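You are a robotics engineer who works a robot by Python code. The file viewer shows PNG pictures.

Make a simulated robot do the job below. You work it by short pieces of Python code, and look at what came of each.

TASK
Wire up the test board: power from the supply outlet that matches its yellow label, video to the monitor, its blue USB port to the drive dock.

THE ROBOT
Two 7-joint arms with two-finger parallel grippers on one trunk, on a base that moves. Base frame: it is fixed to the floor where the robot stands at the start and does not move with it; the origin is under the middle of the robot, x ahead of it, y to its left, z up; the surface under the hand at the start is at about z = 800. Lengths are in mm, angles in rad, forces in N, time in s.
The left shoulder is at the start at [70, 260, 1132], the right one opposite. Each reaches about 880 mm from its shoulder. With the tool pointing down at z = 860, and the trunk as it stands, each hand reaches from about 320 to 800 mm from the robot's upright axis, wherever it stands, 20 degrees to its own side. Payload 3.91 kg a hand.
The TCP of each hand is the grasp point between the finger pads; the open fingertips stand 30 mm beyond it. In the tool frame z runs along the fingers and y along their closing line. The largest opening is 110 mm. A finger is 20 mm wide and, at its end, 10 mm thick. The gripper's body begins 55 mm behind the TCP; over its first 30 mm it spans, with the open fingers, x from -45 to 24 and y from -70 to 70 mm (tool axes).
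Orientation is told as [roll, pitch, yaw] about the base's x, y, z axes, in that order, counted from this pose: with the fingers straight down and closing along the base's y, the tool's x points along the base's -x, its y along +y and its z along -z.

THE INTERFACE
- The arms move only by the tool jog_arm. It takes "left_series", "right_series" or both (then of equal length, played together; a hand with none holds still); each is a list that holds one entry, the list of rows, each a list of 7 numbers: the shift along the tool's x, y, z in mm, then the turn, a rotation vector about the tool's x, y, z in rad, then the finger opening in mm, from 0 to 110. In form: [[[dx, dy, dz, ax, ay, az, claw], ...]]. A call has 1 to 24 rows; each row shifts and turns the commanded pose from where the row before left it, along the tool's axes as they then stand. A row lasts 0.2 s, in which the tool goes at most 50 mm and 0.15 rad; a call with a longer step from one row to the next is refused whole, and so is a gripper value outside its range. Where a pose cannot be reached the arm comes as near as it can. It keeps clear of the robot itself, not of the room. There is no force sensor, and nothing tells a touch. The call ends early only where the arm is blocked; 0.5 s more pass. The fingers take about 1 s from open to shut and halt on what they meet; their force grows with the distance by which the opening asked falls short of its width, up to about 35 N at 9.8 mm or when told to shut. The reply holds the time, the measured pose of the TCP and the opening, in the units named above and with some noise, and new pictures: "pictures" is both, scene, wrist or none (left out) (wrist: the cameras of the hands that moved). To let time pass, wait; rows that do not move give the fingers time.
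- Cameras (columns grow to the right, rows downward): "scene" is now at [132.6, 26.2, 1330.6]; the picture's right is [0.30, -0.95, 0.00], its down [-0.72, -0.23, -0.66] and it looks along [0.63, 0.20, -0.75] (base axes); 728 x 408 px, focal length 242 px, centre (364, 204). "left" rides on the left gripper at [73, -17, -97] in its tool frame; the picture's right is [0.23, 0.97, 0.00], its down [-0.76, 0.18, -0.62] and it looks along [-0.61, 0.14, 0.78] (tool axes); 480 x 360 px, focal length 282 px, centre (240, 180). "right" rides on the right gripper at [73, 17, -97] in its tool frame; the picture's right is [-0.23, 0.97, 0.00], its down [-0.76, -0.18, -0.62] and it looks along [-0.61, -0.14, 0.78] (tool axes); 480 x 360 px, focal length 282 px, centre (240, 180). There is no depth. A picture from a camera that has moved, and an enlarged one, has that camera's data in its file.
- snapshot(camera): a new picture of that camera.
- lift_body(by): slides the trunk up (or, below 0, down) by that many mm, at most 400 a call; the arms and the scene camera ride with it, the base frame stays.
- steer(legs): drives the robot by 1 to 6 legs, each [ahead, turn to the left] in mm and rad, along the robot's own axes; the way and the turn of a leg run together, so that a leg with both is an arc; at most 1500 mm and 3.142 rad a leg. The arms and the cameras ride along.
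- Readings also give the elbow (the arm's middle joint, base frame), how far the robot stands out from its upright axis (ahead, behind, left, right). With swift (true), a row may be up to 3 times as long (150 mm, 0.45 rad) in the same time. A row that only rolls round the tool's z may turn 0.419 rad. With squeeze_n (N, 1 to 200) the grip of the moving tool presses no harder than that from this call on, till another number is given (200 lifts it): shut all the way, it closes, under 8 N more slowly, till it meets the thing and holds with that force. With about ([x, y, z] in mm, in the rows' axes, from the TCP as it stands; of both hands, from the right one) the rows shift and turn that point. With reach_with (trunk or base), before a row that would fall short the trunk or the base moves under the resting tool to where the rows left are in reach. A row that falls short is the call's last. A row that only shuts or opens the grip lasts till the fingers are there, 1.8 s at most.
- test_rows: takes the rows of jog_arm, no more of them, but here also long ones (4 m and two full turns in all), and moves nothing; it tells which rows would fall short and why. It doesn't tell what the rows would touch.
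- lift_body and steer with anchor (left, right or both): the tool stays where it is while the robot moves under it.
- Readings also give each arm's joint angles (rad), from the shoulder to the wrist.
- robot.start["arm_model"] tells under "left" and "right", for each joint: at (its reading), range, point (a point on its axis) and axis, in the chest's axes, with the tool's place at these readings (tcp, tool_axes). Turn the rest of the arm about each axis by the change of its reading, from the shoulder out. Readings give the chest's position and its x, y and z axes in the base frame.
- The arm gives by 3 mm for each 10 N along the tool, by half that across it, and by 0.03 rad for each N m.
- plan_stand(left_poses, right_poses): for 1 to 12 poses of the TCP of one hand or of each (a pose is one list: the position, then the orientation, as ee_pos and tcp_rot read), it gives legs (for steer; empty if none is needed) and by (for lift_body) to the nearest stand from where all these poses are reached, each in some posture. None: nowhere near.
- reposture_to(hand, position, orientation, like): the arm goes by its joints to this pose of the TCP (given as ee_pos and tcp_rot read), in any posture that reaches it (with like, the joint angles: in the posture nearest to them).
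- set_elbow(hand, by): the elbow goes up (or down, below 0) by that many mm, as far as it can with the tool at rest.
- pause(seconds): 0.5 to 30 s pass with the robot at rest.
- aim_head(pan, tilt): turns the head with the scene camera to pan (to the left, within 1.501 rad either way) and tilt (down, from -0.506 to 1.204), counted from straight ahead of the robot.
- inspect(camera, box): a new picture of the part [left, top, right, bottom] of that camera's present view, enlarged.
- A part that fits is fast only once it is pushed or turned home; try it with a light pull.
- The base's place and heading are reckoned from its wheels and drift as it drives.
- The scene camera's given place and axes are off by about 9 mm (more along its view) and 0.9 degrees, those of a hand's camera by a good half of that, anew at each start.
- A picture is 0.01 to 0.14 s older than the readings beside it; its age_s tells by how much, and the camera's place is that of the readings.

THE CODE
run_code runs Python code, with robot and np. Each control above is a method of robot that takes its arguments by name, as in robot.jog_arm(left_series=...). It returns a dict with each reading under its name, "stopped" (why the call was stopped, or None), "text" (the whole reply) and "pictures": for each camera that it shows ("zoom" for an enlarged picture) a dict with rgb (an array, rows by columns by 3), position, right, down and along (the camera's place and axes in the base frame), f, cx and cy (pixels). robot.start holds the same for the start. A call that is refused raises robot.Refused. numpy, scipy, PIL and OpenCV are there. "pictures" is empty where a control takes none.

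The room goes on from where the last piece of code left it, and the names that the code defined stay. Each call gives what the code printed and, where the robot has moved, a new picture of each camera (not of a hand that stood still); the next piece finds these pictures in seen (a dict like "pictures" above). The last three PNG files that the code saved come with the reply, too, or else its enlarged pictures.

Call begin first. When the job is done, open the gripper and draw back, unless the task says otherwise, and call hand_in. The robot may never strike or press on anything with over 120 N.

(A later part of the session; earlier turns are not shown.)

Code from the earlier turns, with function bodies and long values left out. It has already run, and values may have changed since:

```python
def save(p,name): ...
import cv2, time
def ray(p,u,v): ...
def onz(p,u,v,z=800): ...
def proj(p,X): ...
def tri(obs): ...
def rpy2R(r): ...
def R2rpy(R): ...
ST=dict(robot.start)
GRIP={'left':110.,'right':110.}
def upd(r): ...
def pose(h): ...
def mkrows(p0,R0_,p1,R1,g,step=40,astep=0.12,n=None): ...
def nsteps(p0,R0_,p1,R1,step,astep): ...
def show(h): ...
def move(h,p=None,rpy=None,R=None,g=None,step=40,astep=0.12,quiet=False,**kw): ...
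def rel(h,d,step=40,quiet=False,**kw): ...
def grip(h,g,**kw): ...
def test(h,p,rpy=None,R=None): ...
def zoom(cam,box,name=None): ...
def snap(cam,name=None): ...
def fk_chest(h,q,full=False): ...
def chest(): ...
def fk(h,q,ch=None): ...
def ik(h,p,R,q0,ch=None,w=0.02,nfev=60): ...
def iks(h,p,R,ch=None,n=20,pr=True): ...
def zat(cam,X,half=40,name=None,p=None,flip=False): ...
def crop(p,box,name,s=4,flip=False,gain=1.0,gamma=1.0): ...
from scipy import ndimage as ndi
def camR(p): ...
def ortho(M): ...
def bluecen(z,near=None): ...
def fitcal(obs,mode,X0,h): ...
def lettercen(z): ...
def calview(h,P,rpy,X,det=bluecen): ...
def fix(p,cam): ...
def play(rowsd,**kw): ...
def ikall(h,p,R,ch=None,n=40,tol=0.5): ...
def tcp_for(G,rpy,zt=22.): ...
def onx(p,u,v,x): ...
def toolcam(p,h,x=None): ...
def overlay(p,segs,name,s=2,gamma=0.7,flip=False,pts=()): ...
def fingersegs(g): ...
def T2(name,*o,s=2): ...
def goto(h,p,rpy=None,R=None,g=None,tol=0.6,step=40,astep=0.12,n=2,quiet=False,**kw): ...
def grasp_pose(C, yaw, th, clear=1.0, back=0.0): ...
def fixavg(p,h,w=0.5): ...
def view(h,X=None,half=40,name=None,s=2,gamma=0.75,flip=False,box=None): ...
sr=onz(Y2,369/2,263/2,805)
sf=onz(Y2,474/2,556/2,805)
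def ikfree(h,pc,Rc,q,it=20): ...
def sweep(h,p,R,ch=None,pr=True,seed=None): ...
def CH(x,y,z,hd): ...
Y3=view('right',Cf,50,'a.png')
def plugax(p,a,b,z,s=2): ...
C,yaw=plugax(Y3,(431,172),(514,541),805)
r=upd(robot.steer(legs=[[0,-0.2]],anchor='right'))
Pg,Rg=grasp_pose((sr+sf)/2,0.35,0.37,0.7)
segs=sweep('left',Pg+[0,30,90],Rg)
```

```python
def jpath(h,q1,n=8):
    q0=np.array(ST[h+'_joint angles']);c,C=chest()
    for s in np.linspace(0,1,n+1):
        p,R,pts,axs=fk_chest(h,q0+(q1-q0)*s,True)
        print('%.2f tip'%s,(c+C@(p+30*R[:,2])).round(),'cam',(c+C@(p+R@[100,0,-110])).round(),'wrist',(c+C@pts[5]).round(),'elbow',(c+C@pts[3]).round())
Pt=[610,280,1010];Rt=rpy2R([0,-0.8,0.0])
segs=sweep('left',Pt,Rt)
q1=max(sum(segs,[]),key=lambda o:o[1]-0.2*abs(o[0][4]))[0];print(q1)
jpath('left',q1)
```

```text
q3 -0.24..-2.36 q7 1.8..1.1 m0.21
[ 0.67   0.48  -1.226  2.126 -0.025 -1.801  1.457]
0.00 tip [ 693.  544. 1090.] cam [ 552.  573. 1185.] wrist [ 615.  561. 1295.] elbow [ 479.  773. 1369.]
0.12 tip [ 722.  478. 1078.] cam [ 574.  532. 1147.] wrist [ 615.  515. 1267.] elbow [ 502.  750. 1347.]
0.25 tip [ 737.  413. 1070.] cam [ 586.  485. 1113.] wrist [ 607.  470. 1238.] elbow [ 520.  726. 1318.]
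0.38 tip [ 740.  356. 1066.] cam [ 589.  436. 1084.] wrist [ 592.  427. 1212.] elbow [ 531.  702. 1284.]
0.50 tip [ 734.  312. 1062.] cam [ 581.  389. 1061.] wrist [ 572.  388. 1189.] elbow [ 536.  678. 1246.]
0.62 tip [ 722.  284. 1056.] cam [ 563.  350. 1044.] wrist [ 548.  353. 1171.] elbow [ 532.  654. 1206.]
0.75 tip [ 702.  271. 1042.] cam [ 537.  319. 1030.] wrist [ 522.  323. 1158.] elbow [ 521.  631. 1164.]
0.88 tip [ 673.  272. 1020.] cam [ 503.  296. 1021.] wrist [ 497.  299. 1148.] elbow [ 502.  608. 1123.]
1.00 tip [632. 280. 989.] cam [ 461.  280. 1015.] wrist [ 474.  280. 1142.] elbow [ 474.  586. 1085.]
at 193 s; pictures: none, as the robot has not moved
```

```python
move('left',[620,560,1100],[0,-0.6,-0.2])
jpath('left',q1,4)
r=upd(robot.reposture_to(hand='left',position=Pt,orientation=[0,-0.8,0],like=[float(x) for x in q1]));show('left')
move('left',[615,200,920],[0,-0.5,0.2],g=28)
goto('left',Pg+[0,0,45],R=Rg)
Y4=view('left',(sr+sf)/2,50,'a.png')
```

```text
left [ 622.6  555.7 1099.2] [ 0.005 -0.598 -0.201] open 39.7 q [ 1.552  1.335 -1.651  2.386 -1.187 -0.595  2.552]
0.00 tip [ 639.  553. 1074.] cam [ 481.  585. 1133.] wrist [ 517.  577. 1256.] elbow [ 423.  817. 1346.]
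0.25 tip [ 688.  439. 1076.] cam [ 529.  501. 1094.] wrist [ 534.  497. 1222.] elbow [ 482.  768. 1306.]
0.50 tip [ 702.  349. 1071.] cam [ 542.  411. 1060.] wrist [ 527.  415. 1187.] elbow [ 514.  710. 1241.]
0.75 tip [ 687.  299. 1044.] cam [ 519.  335. 1032.] wrist [ 504.  340. 1159.] elbow [ 513.  648. 1162.]
1.00 tip [633. 280. 988.] cam [ 463.  280. 1013.] wrist [ 475.  279. 1141.] elbow [ 476.  585. 1084.]
left [ 610.1  279.6 1010.2] [-0.005 -0.803  0.002] open 39.7 q [ 0.661  0.478 -1.21   2.131 -0.052 -1.801  1.471]
left [613.6 203.  921.7] [ 0.006 -0.494  0.202] open 27.8 q [ 0.525  0.138 -0.997  1.689  0.101 -1.791  1.279]
left [620.7 139.5 875.4] [-0.008 -0.37   0.357] open 27.8 q [ 0.548 -0.079 -0.923  1.319  0.159 -1.681  1.314]
at 203 s; pictures: scene, left, a.png
```

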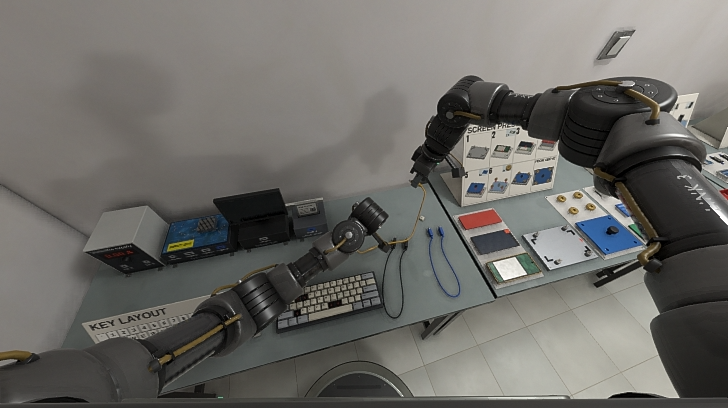

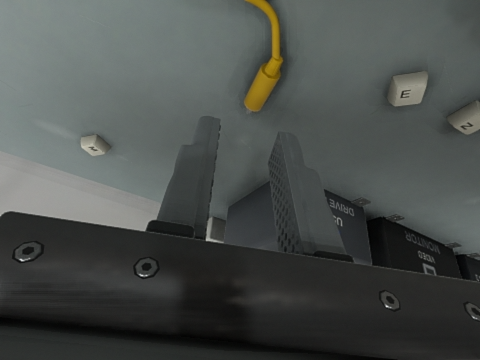

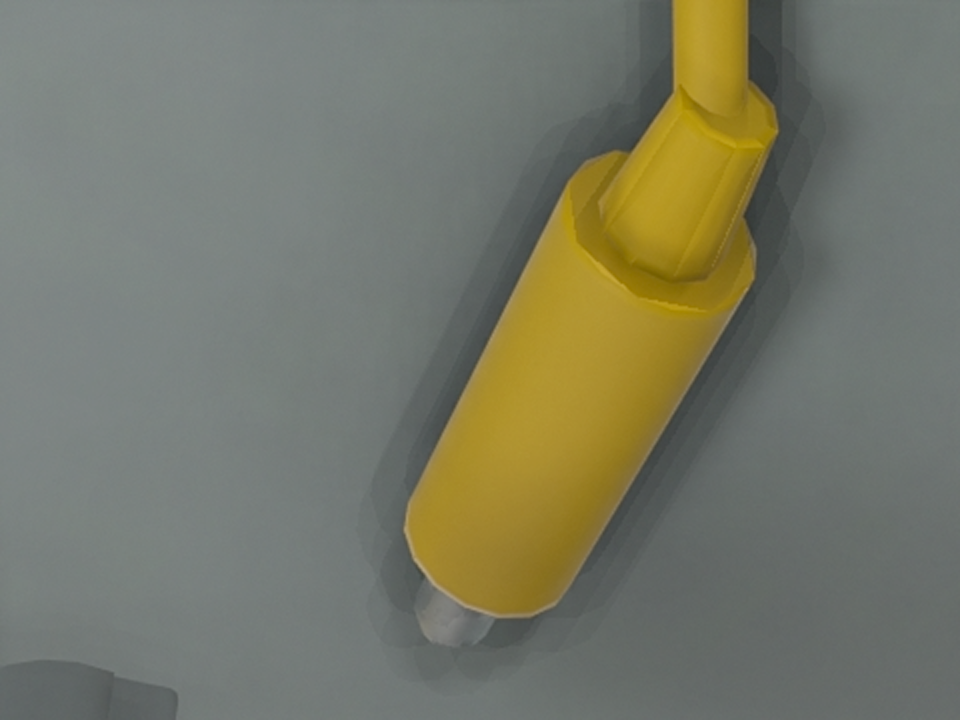

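```python
C,yaw=plugax(Y4,(661,231),(486,550),805)
Pg,Rg=grasp_pose(C,yaw,0.37,0.5,back=2)
goto('left',Pg+[0,0,12],R=Rg,step=20,g=22);goto('left',Pg,R=Rg,step=10)
Y5=view('left',box=[190,95,310,185],name='a.png')
grip('left',0)
Y6=view('left',box=[190,95,310,185],name='b.png');print(Y6['tcp'][0],R2rpy(Y6['tcp'][1]))
rel('left',[0,0,30],step=15)
Y7=view('left',box=[190,95,310,185],name='c.png')
```

```text
centre [629.004 148.931 805.   ] len 27.2 yaw 0.216
left [617.7 145.1 841.9] [-0.009 -0.372  0.228] open 21.9 q [ 0.497 -0.052 -0.913  1.295  0.108 -1.557  1.236]
left [617.3 146.2 831.3] [-0.001 -0.376  0.213] open 21.9 q [ 0.499 -0.056 -0.922  1.255  0.106 -1.524  1.234]
left [617.8 146.4 831.3] [ 0.001 -0.37   0.219] open 10.4 q [ 0.499 -0.059 -0.915  1.251  0.106 -1.527  1.232]
[618.172 146.016 831.176] [ 0.002 -0.37   0.217]
left [619.6 145.7 864. ] [ 0.001 -0.37   0.217] open 10.4 q [ 0.511 -0.049 -0.899  1.346  0.105 -1.621  1.215]
at 208 s; pictures: scene, left, a.png, b.png, c.png
```

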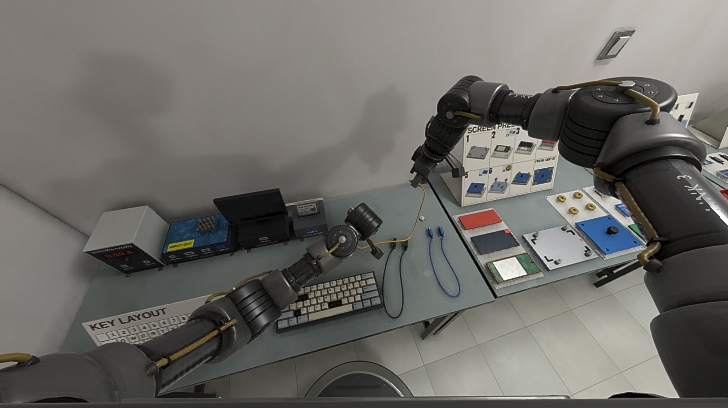

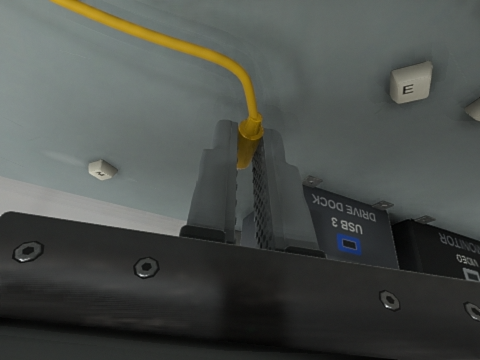

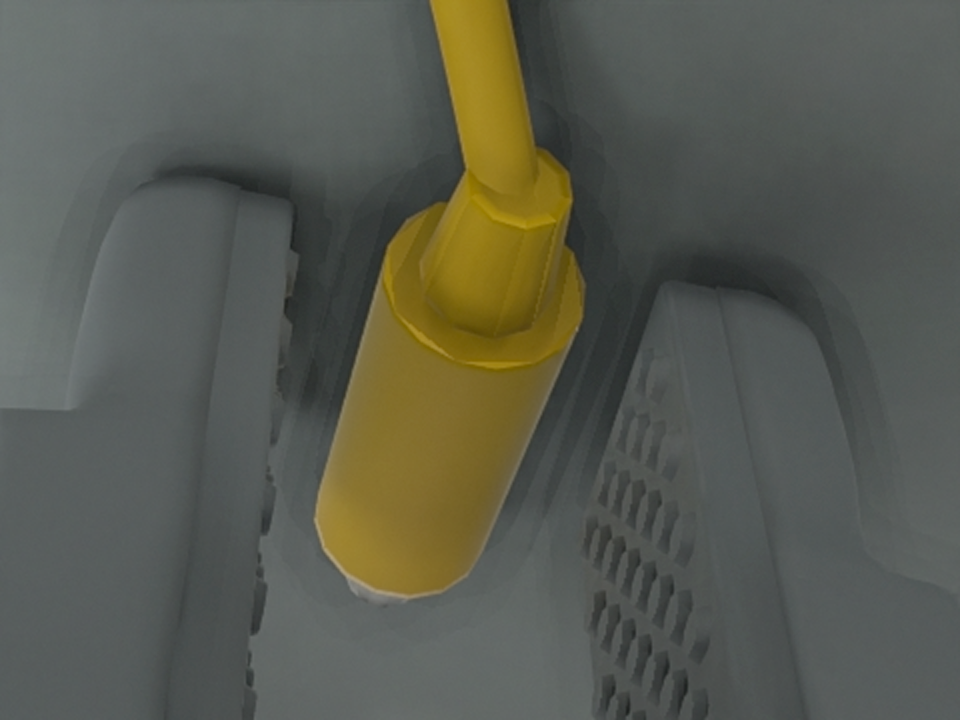

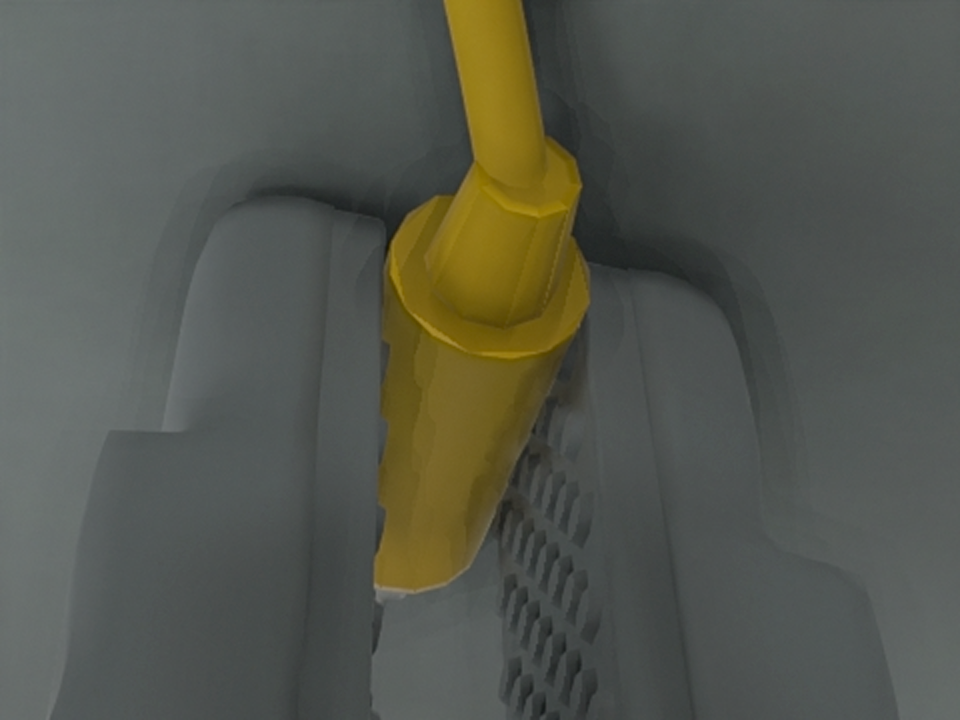

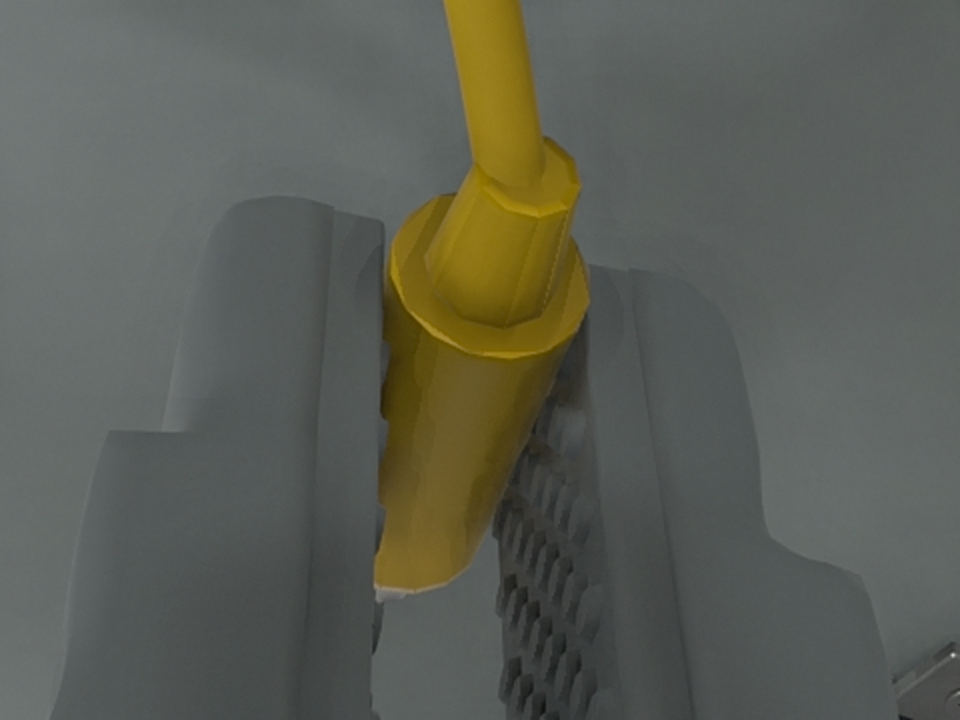

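```python
def move2(pl,rl,pr,rr,step=25,astep=0.08,tst=False,**kw):
    a={};T={}
    for h,p,r in(('left',pl,rl),('right',pr,rr)):
        p0,R0_=pose(h);T[h]=(p0,R0_,p0 if p is None else np.array(p,float),R0_ if r is None else (rpy2R(r) if np.ndim(r)==1 else r))
    n=max(nsteps(*T[h],step,astep) for h in T)
    a={h:mkrows(*T[h],GRIP[h],n=n) for h in T}
    if tst:
        print(robot.test_rows(**{h+'_series':[a[h][:24]] for h in a})['text']);return
    r=play(a,**kw);show('left');show('right');print('apart %.0f'%np.linalg.norm(pose('left')[0]-pose('right')[0]),'out',ST['stands out'],'elbows',ST['left_elbow'],ST['right_elbow']);return r
r=upd(robot.lift_body(by=75));print(ST['chest position'])
move2([630,200,940],[0,-0.37,0.0],[610,-110,1030],[0,-0.3,0.2])
z=zoom('scene',[290,150,490,262],'a.png')
```

```text
[90.3, 258.0, 1418.4]
left [630.  199.9 938.5] [ 0.002 -0.367  0.   ] open 10.4 q [ 0.398  0.051 -0.719  1.525 -0.044 -1.58   0.986]
right [ 611.4 -110.6 1030.6] [ 0.004 -0.302  0.204] open 10.2 q [ 1.422  0.599 -1.805  1.566 -0.979 -0.262  2.037]
apart 324 out [625.0, 284.0, 332.0, 526.0] elbows [381.2, 456.1, 1078.5] [367.4, -269.7, 1362.4]
at 211 s; pictures: scene, right, left, a.png
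```

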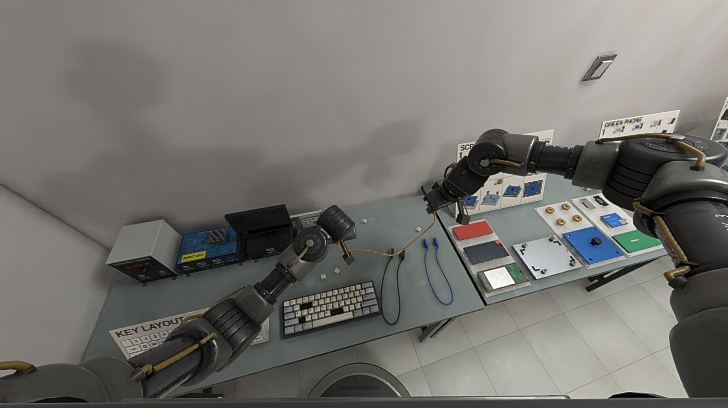

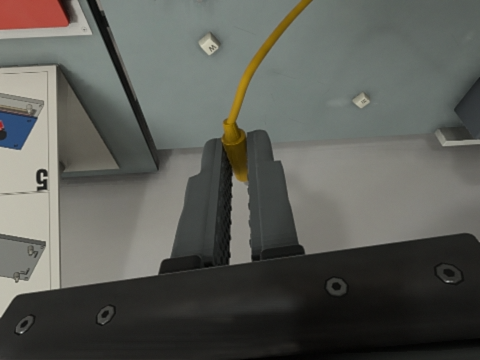

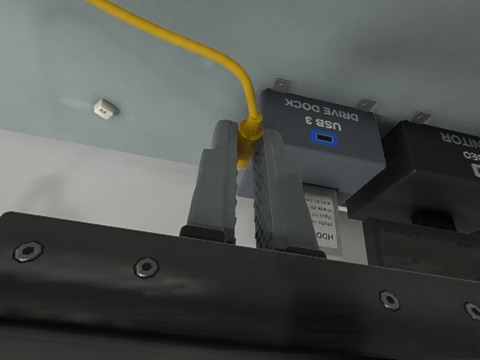

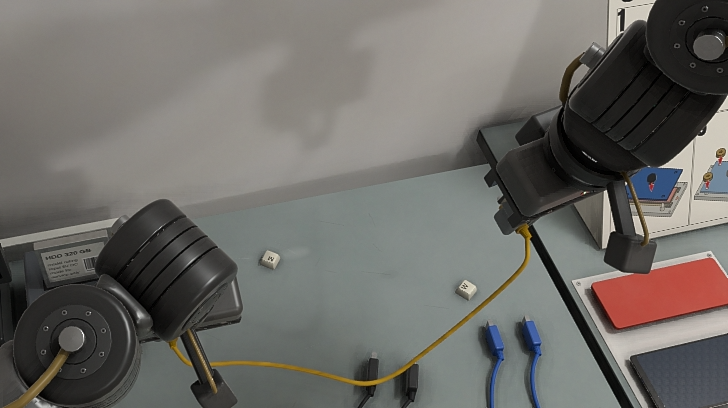

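```python
move2(None,None,[570,-90,1000],[0,-0.3,0.0])
r=upd(robot.steer(legs=[[0,0.3]]));print(r['stopped'],ST['robot x, y, heading']);show('left');show('right')
move2([640,600,940],[0,-0.37,0.0],[630,275,980],[0,-0.3,0.2],tst=True)
z=zoom('scene',[260,150,500,285],'a.png')
```

```text
left [630.3 200.  938.5] [ 0.004 -0.369 -0.001] open 10.4 q [ 0.4    0.051 -0.719  1.522 -0.044 -1.578  0.986]
right [570.6 -88.8 998.2] [-0.003 -0.3   -0.001] open 10.2 q [ 1.346  0.59  -1.819  1.695 -1.004 -0.45   2.342]
apart 301 out [579.0, 284.0, 332.0, 521.0] elbows [383.3, 451.8, 1079.2] [362.1, -267.3, 1338.6]
None [88.9, 260.8, 0.058]
left [623.7 361.2 939. ] [ 0.    -0.365  0.295] open 10.4 q [ 0.4    0.051 -0.717  1.522 -0.044 -1.578  0.984]
right [650.2  64.1 997.9] [ 0.    -0.301  0.295] open 10.2 q [ 1.344  0.592 -1.817  1.696 -1.004 -0.45   2.342]
every row is in reach
at 214 s; pictures: scene, right, left, a.png
```

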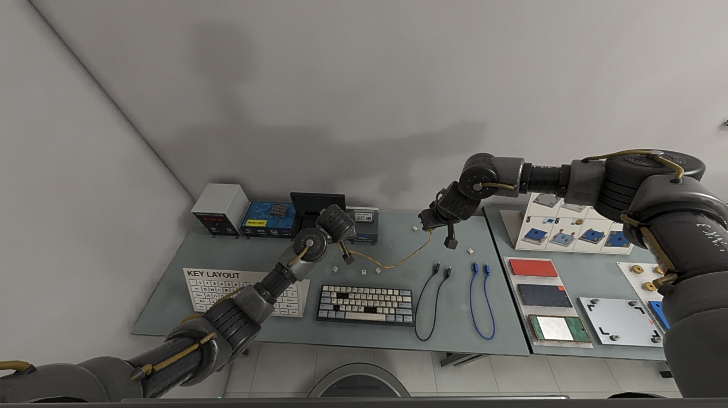

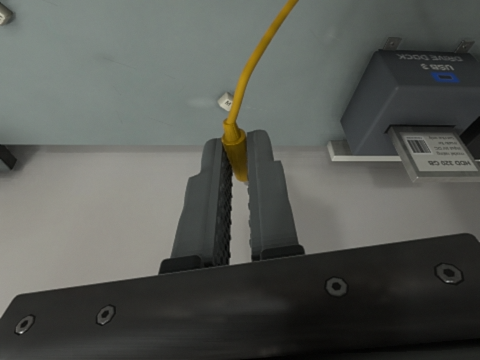

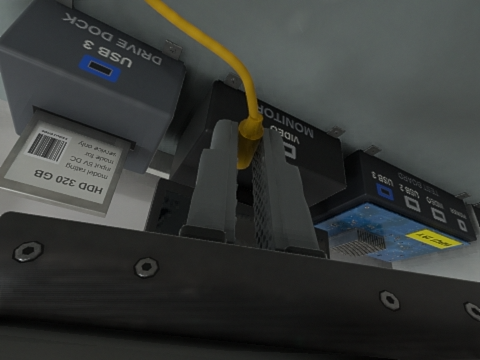

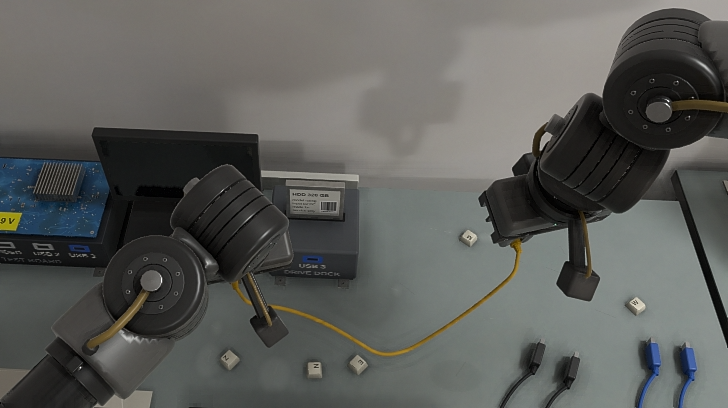

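```python
print([onx(z,395,353,x) for x in (560,590)])
move2([635,600,945],[0,-0.37,0.0],[630,280,985],[0,-0.3,0.2])
z=zoom('scene',[180,170,420,305],'a.png')
for hd in (0.06,0.2,0.3):
  for zc in (1300,1360,1418):
    print(hd,zc)
    print(' L',end='');sweep('left',[645,776,872],rpy2R([0,-0.37,0]),CH(89,260,zc,hd))
    print(' R',end='');sweep('right',[620,470,930],rpy2R([0,-0.3,0.8]),CH(89,260,zc,hd))
    print(' R',end='');sweep('right',[610,480,831],rpy2R([0,-0.2,0.3]),CH(89,260,zc,hd))
```

```text
[array([560.   , 197.115, 859.074]), array([590.   , 190.911, 791.814])]
left [636.4 598.1 943.9] [ 0.001 -0.371  0.001] open 10.4 q [ 0.271 -0.01   0.286  1.597 -0.497 -1.496  0.164]
right [629.3 278.4 988.4] [-0.005 -0.302  0.202] open 10.2 q [ 1.288  0.035 -1.766  1.381 -1.192 -0.52   2.717]
apart 323 out [585.0, 284.0, 375.0, 323.0] elbows [274.8, 534.1, 1063.9] [534.2, 40.5, 1309.6]
0.06 1300
 L    q3 1.06..1.01 q7 -2.4..-2.4 m0.05 | q3 0.67..0.52 q7 -2.1..0.8 m0.44 | q3 0.25..-2.51 q7 1.0..2.2 m0.74
 R    
 R    
0.06 1360
 L    q3 1.79..-2.47 q7 -2.6..2.2 m0.82
 R    
 R   unreachable
0.06 1418
 L    q3 2.22..-2.48 q7 -2.8..2.2 m0.89
 R    
 R   unreachable
0.2 1300
 L    q3 1.31..-2.53 q7 -2.4..2.2 m0.70
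 R    q3 -0.61..-0.47 q7 -0.2..0.2 m0.04 | q3 -0.33..-0.43 q7 1.2..1.4 m0.05 | q3 -1.02..-2.45 q7 1.8..2.8 m0.23
 R    q3 -0.67..-1.19 q7 0.8..2.0 m0.07
0.2 1360
 L    q3 2.17..-2.48 q7 -2.8..2.2 m0.78
 R    q3 -0.57..-2.45 q7 -0.2..2.6 m0.22
 R    
0.2 1418
 L    q3 2.42..-2.51 q7 -2.9..2.2 m0.77
 R    q3 -0.54..-2.43 q7 -0.1..2.5 m0.20
 R   unreachable
0.3 1300
 L    q3 1.40..-2.53 q7 -2.4..2.2 m0.69
 R    q3 -0.78..-0.16 q7 -0.8..0.8 m0.13 | q3 -1.26..-2.53 q7 2.1..2.9 m0.35
 R    q3 -0.66..-2.26 q7 0.1..2.9 m0.19
0.3 1360
 L    q3 2.23..-2.52 q7 -2.8..2.2 m0.75
 R    q3 -0.57..-2.52 q7 -0.7..2.8 m0.35
 R    q3 -0.59..-2.11 q7 0.4..2.6 m0.17
0.3 1418
 L    q3 2.35..-2.53 q7 -2.8..2.2 m0.59
 R    q3 -0.45..-2.49 q7 -0.5..2.6 m0.34
 R    q3 -0.63..-0.89 q7 0.7..1.2 m0.07 | q3 -0.62..-0.92 q7 0.7..1.3 m0.07 | q3 -0.62..-0.91 q7 0.7..1.3 m0.07
at 218 s; pictures: scene, right, left, a.png
```

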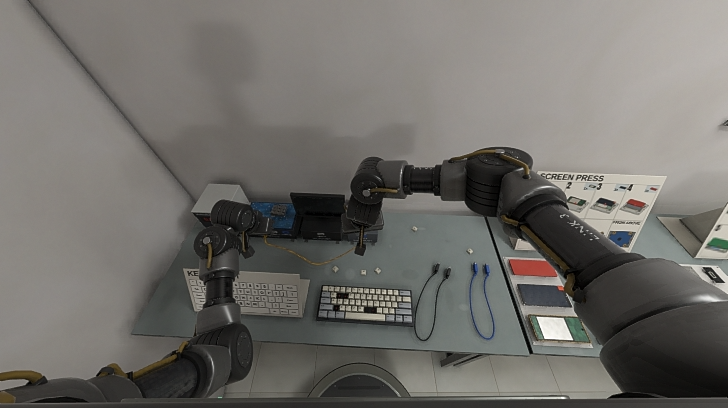

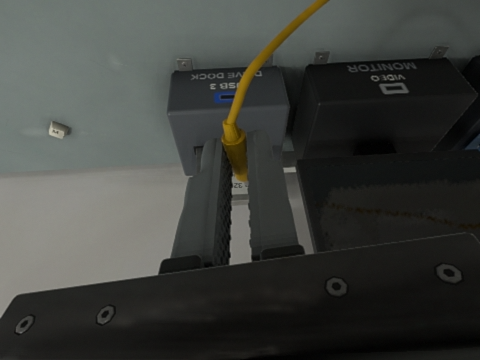

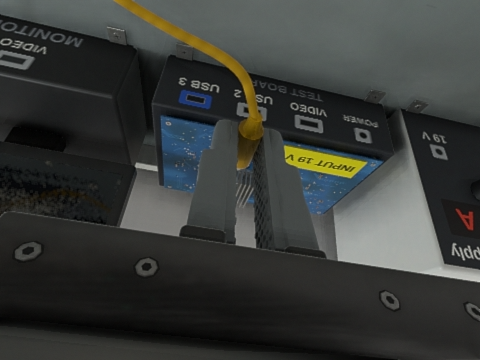

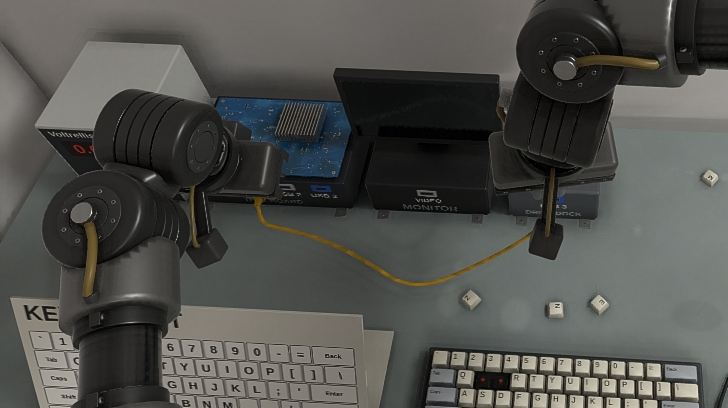

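```python
def segdist(a,b,c,d):
    best=1e9
    for s in np.linspace(0,1,25):
        p=a+(b-a)*s;t=np.clip((p-c)@(d-c)/((d-c)@(d-c)),0,1);best=min(best,np.linalg.norm(p-c-t*(d-c)))
    return best
SIGN=[np.array([491,446,944.]),np.array([493,795,944.])]
def signclear(h):
    c,C=chest();p,R,pts,axs=fk_chest(h,ST[h+'_joint angles'],True);pts=c+pts@C.T;P,R=pose(h)
    fa=min(segdist(pts[3],pts[4],*SIGN),segdist(pts[4],pts[5],*SIGN))-55
    cam=segdist(P+R@[85,0,-110],P+R@[70,0,-122],*SIGN)-20
    print(h,'sign clearance: forearm %.0f camera %.0f'%(fa,cam))
move2([635,640,945],None,[630,300,985],None)
r=upd(robot.steer(legs=[[0,0.25]],anchor='left'));print(r['stopped'],ST['robot x, y, heading']);show('left');show('right')
move2([630,760,945],[0,-0.37,0],[620,480,950],[0,-0.25,0.3],tst=True)
signclear('left');signclear('right')
```

```text
left [634.2 640.7 945.2] [ 0.001 -0.371  0.001] open 10.4 q [ 0.307 -0.009  0.431  1.567 -0.552 -1.504  0.072]
right [630.  302.4 983.8] [-0.005 -0.302  0.202] open 10.2 q [ 1.274 -0.028 -1.765  1.293 -1.182 -0.513  2.693]
apart 341 out [585.0, 284.0, 412.0, 323.0] elbows [286.0, 537.5, 1067.2] [530.0, 59.5, 1303.9]
None [90.3, 255.8, 0.307]
left [633.8 643.3 945.5] [ 0.002 -0.373  0.   ] open 10.4 q [ 0.457 -0.028  0.031  1.312 -0.45  -1.396  0.131]
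right [602.8 436.7 982.4] [-0.005 -0.3    0.451] open 10.2 q [ 1.285 -0.031 -1.777  1.295 -1.18  -0.499  2.707]
every row is in reach
left sign clearance: forearm 109 camera 56
right sign clearance: forearm 177 camera 112
at 222 s; pictures: scene, right, left
```

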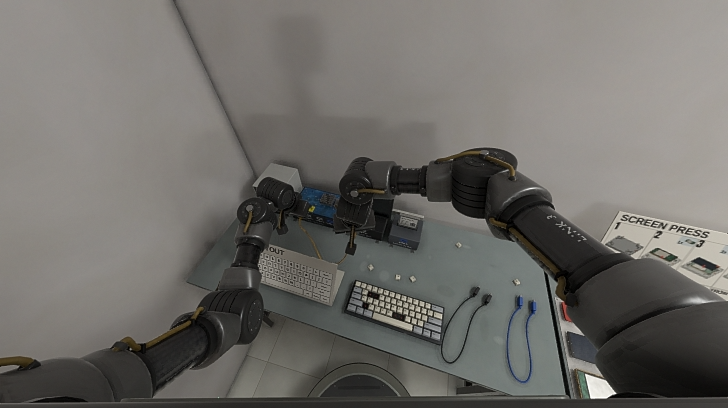

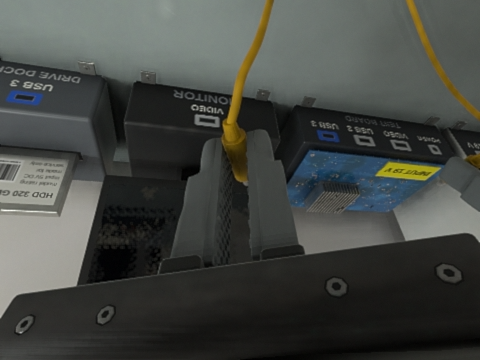

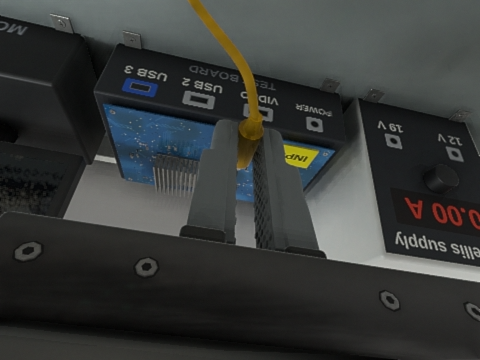

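```python
def portcen(z,X,blue=False,show_=None):
    a=np.array(z['rgb']).astype(float)
    s=ndi.gaussian_filter(a[...,2]-a[...,0] if blue else a.mean(2),0.8)
    u,v=proj(z,X);d=np.linalg.norm(X-z['position']);sc=z['f']/d
    ys,xs=np.mgrid[:s.shape[0],:s.shape[1]];near=np.hypot(xs-u,ys-v)<16*sc
    lo=np.percentile(s[near],30);hi=np.percentile(s[near],95)
    m=s>(lo+hi)/2;lab,n=ndi.label(m);best=None
    for i in range(1,n+1):
        mi=lab==i
        if mi.sum()<20*sc*sc*0.3: continue
        f=ndi.binary_fill_holes(mi);yy,xx=np.nonzero(f)
        if xx.min()<1 or yy.min()<1 or xx.max()>m.shape[1]-2 or yy.max()>m.shape[0]-2: continue
        sol=f.sum()/cv2.contourArea(cv2.convexHull(np.c_[xx,yy].astype(np.int32)))
        if sol<0.96 or f.sum()<1.05*mi.sum() or f.sum()<40*sc*sc: continue
        dd=np.hypot(xx.mean()-u,yy.mean()-v)
        if best is None or dd<best[0]: best=(dd,xx.mean()+0.5,yy.mean()+0.5,f.sum()/sc/sc)
    return None if best is None else best[1:]
PORT={'19':np.array([690,776,844.]),'pow':np.array([690,702,844.]),'vid':np.array([690,654,844.]),'usb2':np.array([690,606,844.]),'usb3':np.array([690,560,844.]),'mon':np.array([690,430,844.]),'dock':np.array([692,274,844.]),'12':np.array([690,838,844.])}
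PO={k:[] for k in PORT}
def obsport(h,names,half=32):
    p=view(h)
    for n in names:
        u,v=proj(p,PORT[n]);
        if not(12<u<468 and 10<v<300): continue
        z=fixavg(zat(h,PORT[n],half,None,p),h,0.6);z['h']=h
        c=portcen(z,PORT[n],n in('usb3','dock'))
        if c: PO[n].append((z,c[0],c[1]));print(n,onx(z,c[0],c[1],PORT[n][0]),'area %.0f'%c[2])
        else: print(n,'not found')
obsport('left',['19','pow','usb3','12'])
move2([625,700,945],[0,-0.37,0],[612,455,965],[0,-0.25,0.4])
obsport('left',['19','vid','usb3','12'])
move2([625,745,945],[0,-0.37,0],[615,480,950],[0,-0.25,0.4])
obsport('left',['19','pow','vid','12'])
for n in PO:
    if len(PO[n])>1: X,e=tri(PO[n]);print(n,X,np.abs(e).max())
```

```text
19 [690.    776.225 848.134] area 170
pow [690.    705.754 848.525] area 147
usb3 [690.    568.605 849.286] area 313
12 [690.    835.216 847.806] area 201
left [623.8 697.8 948.2] [ 0.002 -0.373  0.   ] open 10.4 q [ 0.483  0.005  0.175  1.276 -0.524 -1.395  0.058]
right [611.5 454.9 965.7] [-0.002 -0.253  0.398] open 10.2 q [ 1.255 -0.11  -1.777  1.08  -1.15  -0.422  2.634]
apart 244 out [665.0, 284.0, 355.0, 323.0] elbows [269.3, 595.8, 1097.2] [550.5, 202.6, 1296.9]
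19 [690.    777.443 849.024] area 154
vid [690.    659.965 849.79 ] area 276
usb3 [690.    569.763 850.377] area 405
12 [690.    836.59  848.631] area 175
left [626.5 746.3 940.7] [-0.002 -0.366  0.002] open 10.4 q [ 0.55   0.066  0.244  1.133 -0.546 -1.339 -0.003]
right [613.5 479.2 947.4] [ 0.    -0.248  0.406] open 10.2 q [ 1.225 -0.204 -1.799  0.888 -1.094 -0.375  2.534]
apart 268 out [683.0, 284.0, 397.0, 328.0] elbows [281.2, 629.1, 1112.0] [528.9, 235.1, 1287.1]
19 not found
pow [690.    707.442 849.603] area 161
vid [690.   660.82 849.91] area 326
12 [690.    836.372 848.761] area 158
19 [694.156 779.982 844.499] 3.4293694019631857
pow [692.734 707.023 846.418] 4.433042292028915
vid [692.811 659.652 847.193] 0.629102722738196
usb3 [692.502 567.881 847.398] 4.5919681784695285
12 [692.381 838.32  846.091] 4.6697560870023835
at 225 s; pictures: scene, right, left, 344_zoom.png, 345_zoom.png, 346_zoom.png
```

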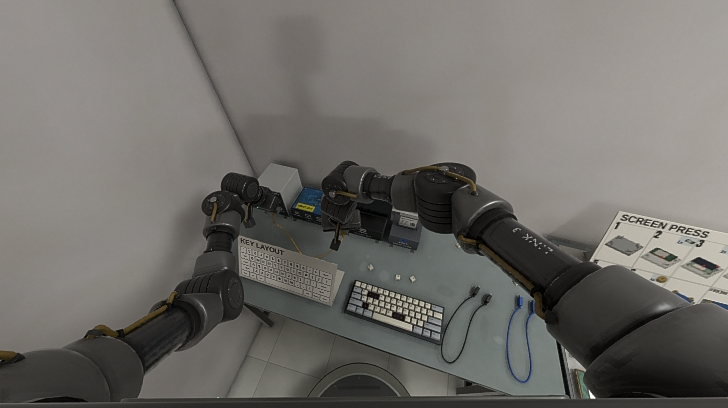

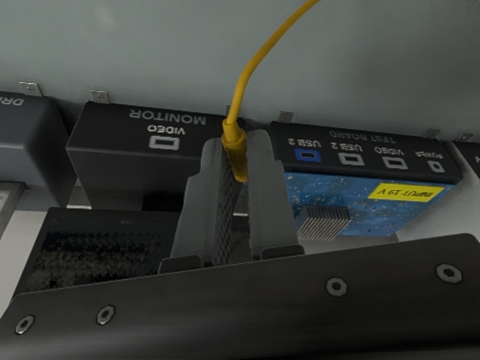

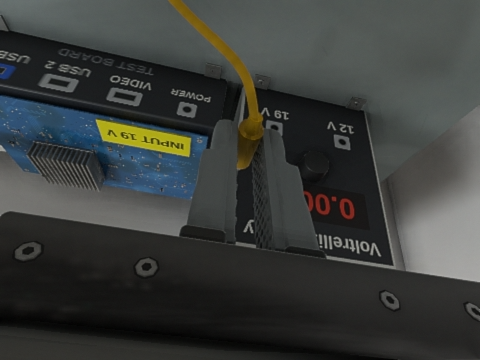

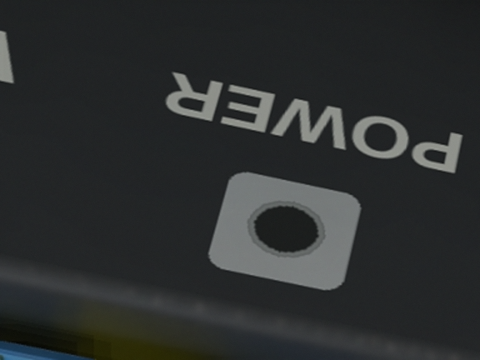

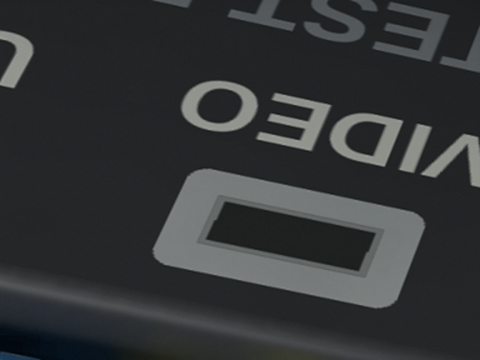

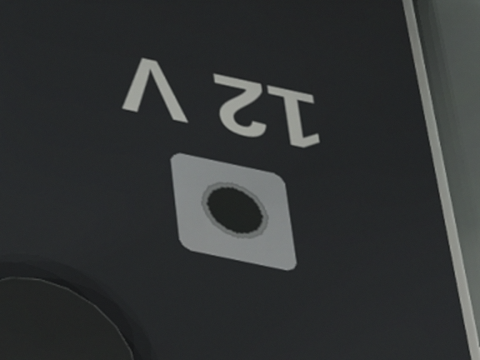

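```python
for k,v in {'19':[692.7,778.7,846],'pow':[692.7,707,846.4],'vid':[692.7,659.7,847],'usb3':[692.6,568,847],'12':[692.6,838.3,846],'mon':[692.7,437,847],'usb2':[692.7,613,847],'dock':[693,280,846]}.items(): PORT[k]=np.array(v,float)
SIGN=[np.array([493,452,946.]),np.array([495,800,946.])]
P,R=Y6['tcp'];rear=onz(Y6,490/2,276/2,805);ax=np.array([np.cos(0.217),np.sin(0.217),0])
print('rear in tool',R.T@(rear-P),'axis',R.T@ax)
HELD={'left':dict(rear=R.T@(rear-P)*[1,0,1],ax=np.array([-np.cos(.37),0,np.sin(.37)]),L=37.)}
def tipof(h,PR=None):
    P,R=PR or pose(h);H=HELD[h];return P+R@(H['rear']+H['ax']*H['L'])
def tcp_tip(h,X,R): H=HELD[h];return np.array(X,float)-R@(H['rear']+H['ax']*H['L'])
RL=rpy2R([0,-0.37,0])
print(tcp_tip('left',PORT['19']-[10,0,0],RL))
move2(tcp_tip('left',PORT['19']+[-14,-10,60],RL),RL,[625,470,920],[0,-0.22,0.25]);signclear('left')
move2(tcp_tip('left',PORT['19']+[-12,0,25],RL),RL,[630,460,890],[0,-0.2,0.15],step=10);signclear('left')
z=zoom('scene',[200,170,400,282],'a.png')
```

```text
rear in tool [11.105  0.355 23.769] axis [-0.932 -0.001  0.362]
[647.458 778.7   872.176]
left [643.3 768.5 932. ] [-0.001 -0.373 -0.002] open 10.4 q [ 0.623  0.112  0.204  0.965 -0.499 -1.234 -0.038]
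right [625.4 469.9 922.5] [ 0.    -0.222  0.244] open 10.2 q [ 1.169 -0.246 -1.787  0.696 -1.075 -0.349  2.552]
apart 299 out [706.0, 284.0, 408.0, 329.0] elbows [298.2, 648.8, 1131.2] [512.7, 248.5, 1272.1]
left sign clearance: forearm 105 camera 44
left [644.7 778.6 899.4] [-0.001 -0.373 -0.001] open 10.4 q [ 0.656  0.143  0.157  0.792 -0.436 -1.093 -0.087]
right [629.3 461.7 888.2] [ 0.001 -0.2    0.152] open 10.2 q [ 1.098 -0.311 -1.796  0.464 -1.014 -0.3    2.492]
apart 317 out [710.0, 284.0, 412.0, 331.0] elbows [302.0, 659.8, 1143.1] [485.9, 263.1, 1252.7]
left sign clearance: forearm 84 camera 19
at 228 s; pictures: scene, right, left, a.png
```

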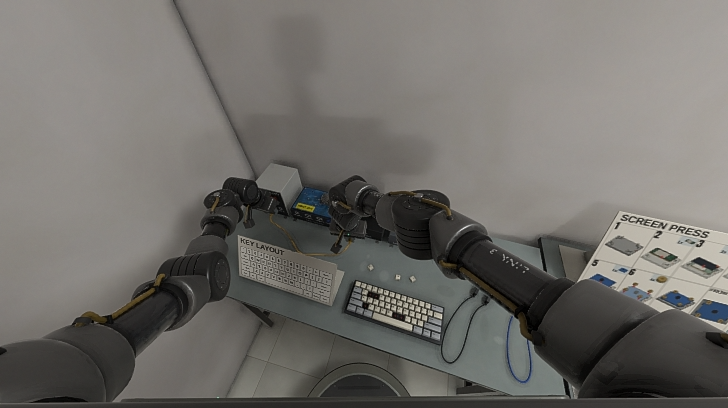

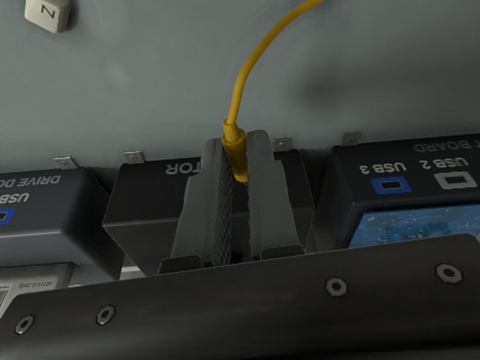

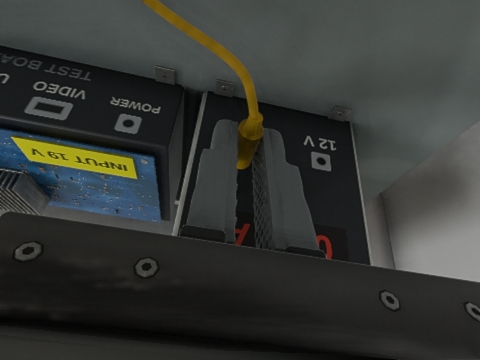

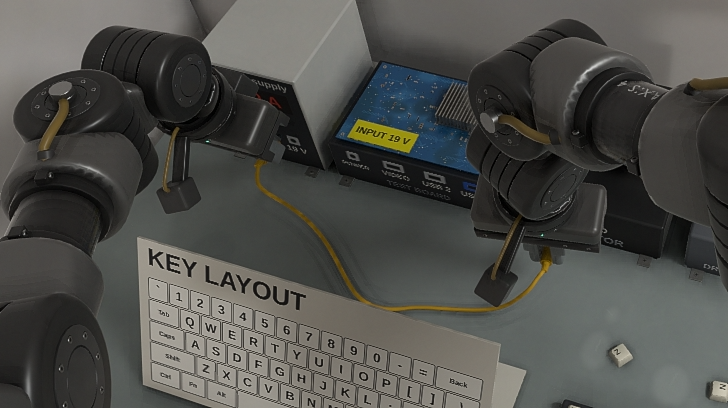

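```python
r=upd(robot.lift_body(by=-65,anchor='both'));print(r['stopped'],ST['chest position']);signclear('left');show('left');show('right')
Pg,Rg=grasp_pose([636,465,805],0.15,0.2)
move('right',Pg+[0,0,15],R=Rg,step=15)
goto('right',Pg+[0,0,1.2],R=Rg,step=8)
z=view('right',box=[150,60,330,195],name='a.png')
```

```text
None [89.2, 259.6, 1353.8]
left sign clearance: forearm 65 camera 19
left [644.2 778.6 899.2] [-0.001 -0.373 -0.001] open 10.4 q [ 0.648  0.106  0.264  1.023 -0.56  -1.326 -0.024]
right [629.2 462.1 888.5] [ 0.001 -0.2    0.152] open 10.2 q [ 1.223 -0.209 -1.738  0.785 -1.176 -0.358  2.697]
right [629.8 462.7 848.2] [ 0.001 -0.202  0.152] open 10.2 q [ 1.147 -0.269 -1.784  0.597 -1.072 -0.325  2.576]
right [630.3 462.9 830.4] [-0.001 -0.199  0.152] open 10.2 q [ 1.114 -0.307 -1.803  0.489 -1.03  -0.295  2.517]
at 233 s; pictures: scene, right, a.png
```

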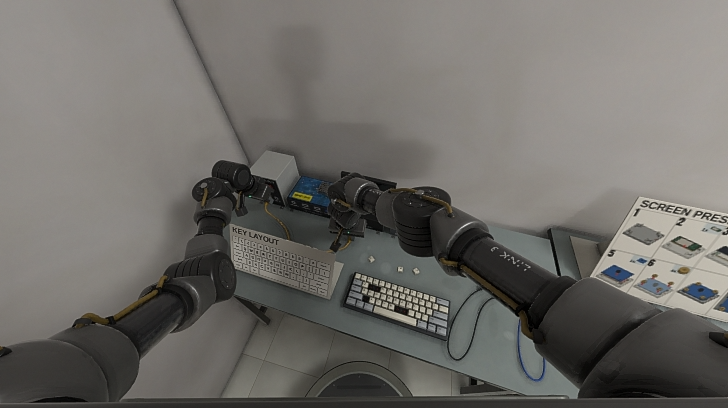

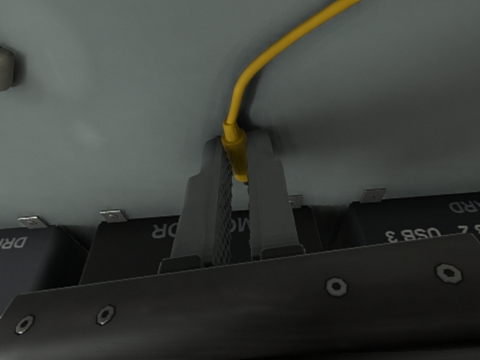

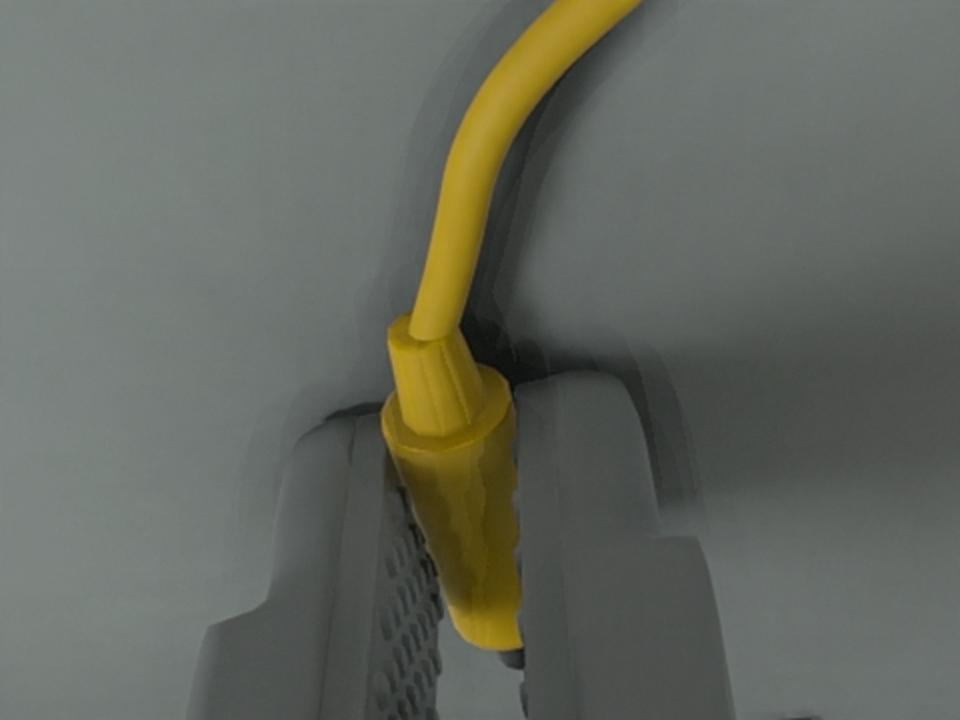

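```python
grip('right',22)
move('right',[620,455,910],[0,-0.25,0.3],step=20)
Y8=view('right',[636,465,805],60,'c.png')
test('right',[590,470,935],[0,-0.7,1.75])
move('right',[605,450,950],[0,-0.5,1.0])
move('right',[590,470,935],[0,-0.7,1.75]);signclear('right')
z=view('right',PORT['19'],50,'a.png',flip=True)
```

```text
right [630.7 462.8 830.2] [-0.001 -0.199  0.152] open 22.4 q [ 1.114 -0.309 -1.803  0.482 -1.03  -0.291  2.513]
right [618.6 455.  911. ] [ 0.005 -0.256  0.297] open 22.4 q [ 1.265 -0.12  -1.742  1.054 -1.194 -0.433  2.717]
every row is in reach
right [605.8 449.9 950.5] [-0.002 -0.499  0.998] open 22.4 q [ 1.351  0.129 -1.85   1.541 -0.831 -0.513  2.131]
right [589.2 469.2 935.6] [ 0.005 -0.699  1.752] open 22.4 q [ 1.339  0.197 -1.984  1.405 -0.405  0.031  1.297]
right sign clearance: forearm 153 camera 149
at 239 s; pictures: scene, right, c.png, a.png
```

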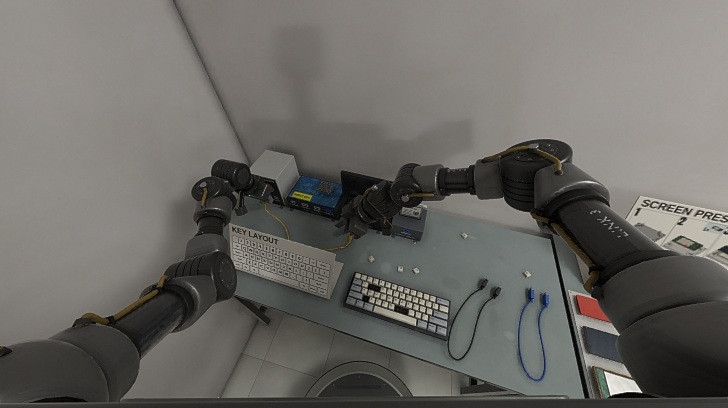

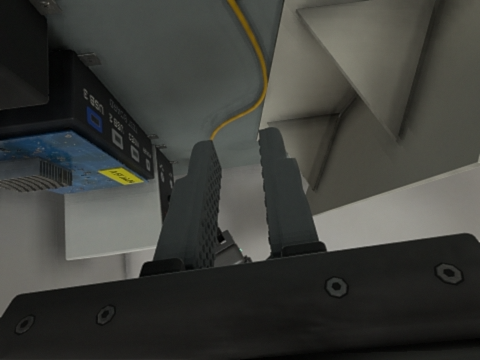

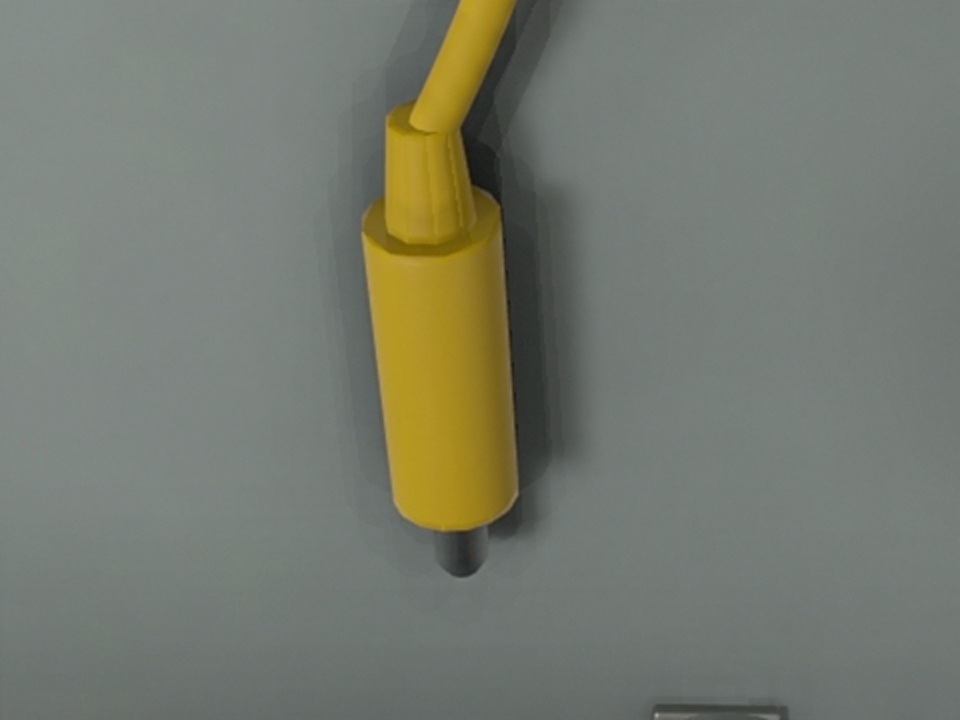

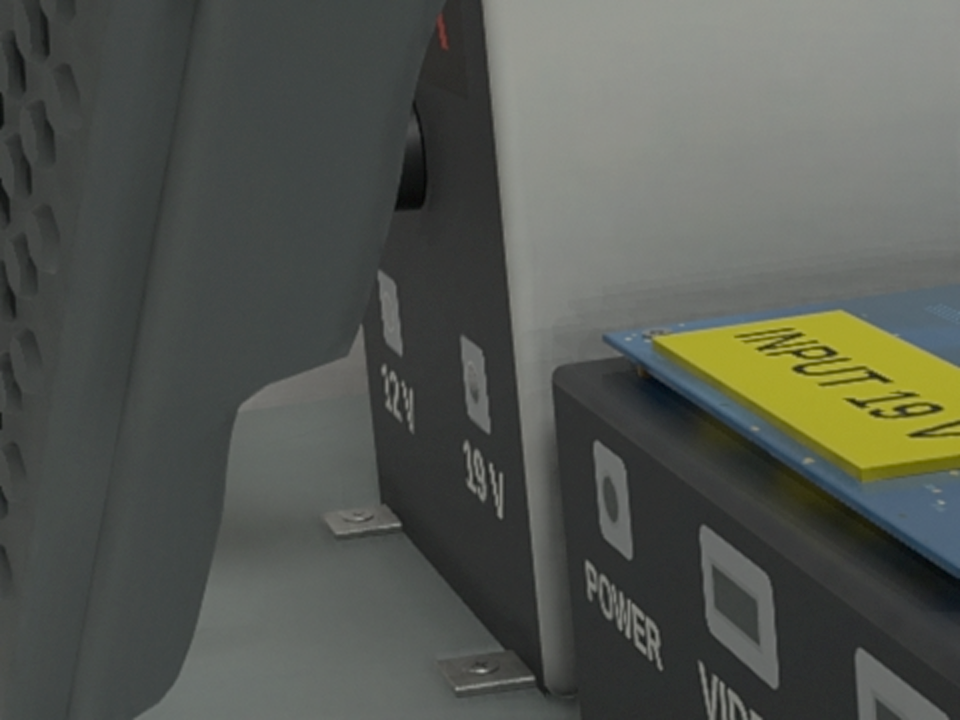

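```python
move('right',[600,475,925],[0,-0.7,1.5],g=90)
goto('left',tcp_tip('left',PORT['19']+[-9,0,0],RL),R=RL,step=10);signclear('left')
ZR=view('right',PORT['19']+[-15,0,8],44,'a.png',flip=True)
ZL=view('left',box=[200,105,300,180],name='b.png')
z=zoom('scene',[200,170,340,248],'c.png')
```

```text
right [599.4 477.1 924.1] [ 0.    -0.702  1.494] open 90.0 q [ 1.274  0.201 -1.927  1.435 -0.401 -0.204  1.452]
left [647.2 781.3 871.2] [-0.002 -0.371 -0.002] open 10.4 q [ 0.654  0.129  0.215  0.925 -0.513 -1.23  -0.044]
left sign clearance: forearm 46 camera 13
at 242 s; pictures: scene, right, left, a.png, b.png, c.png
```

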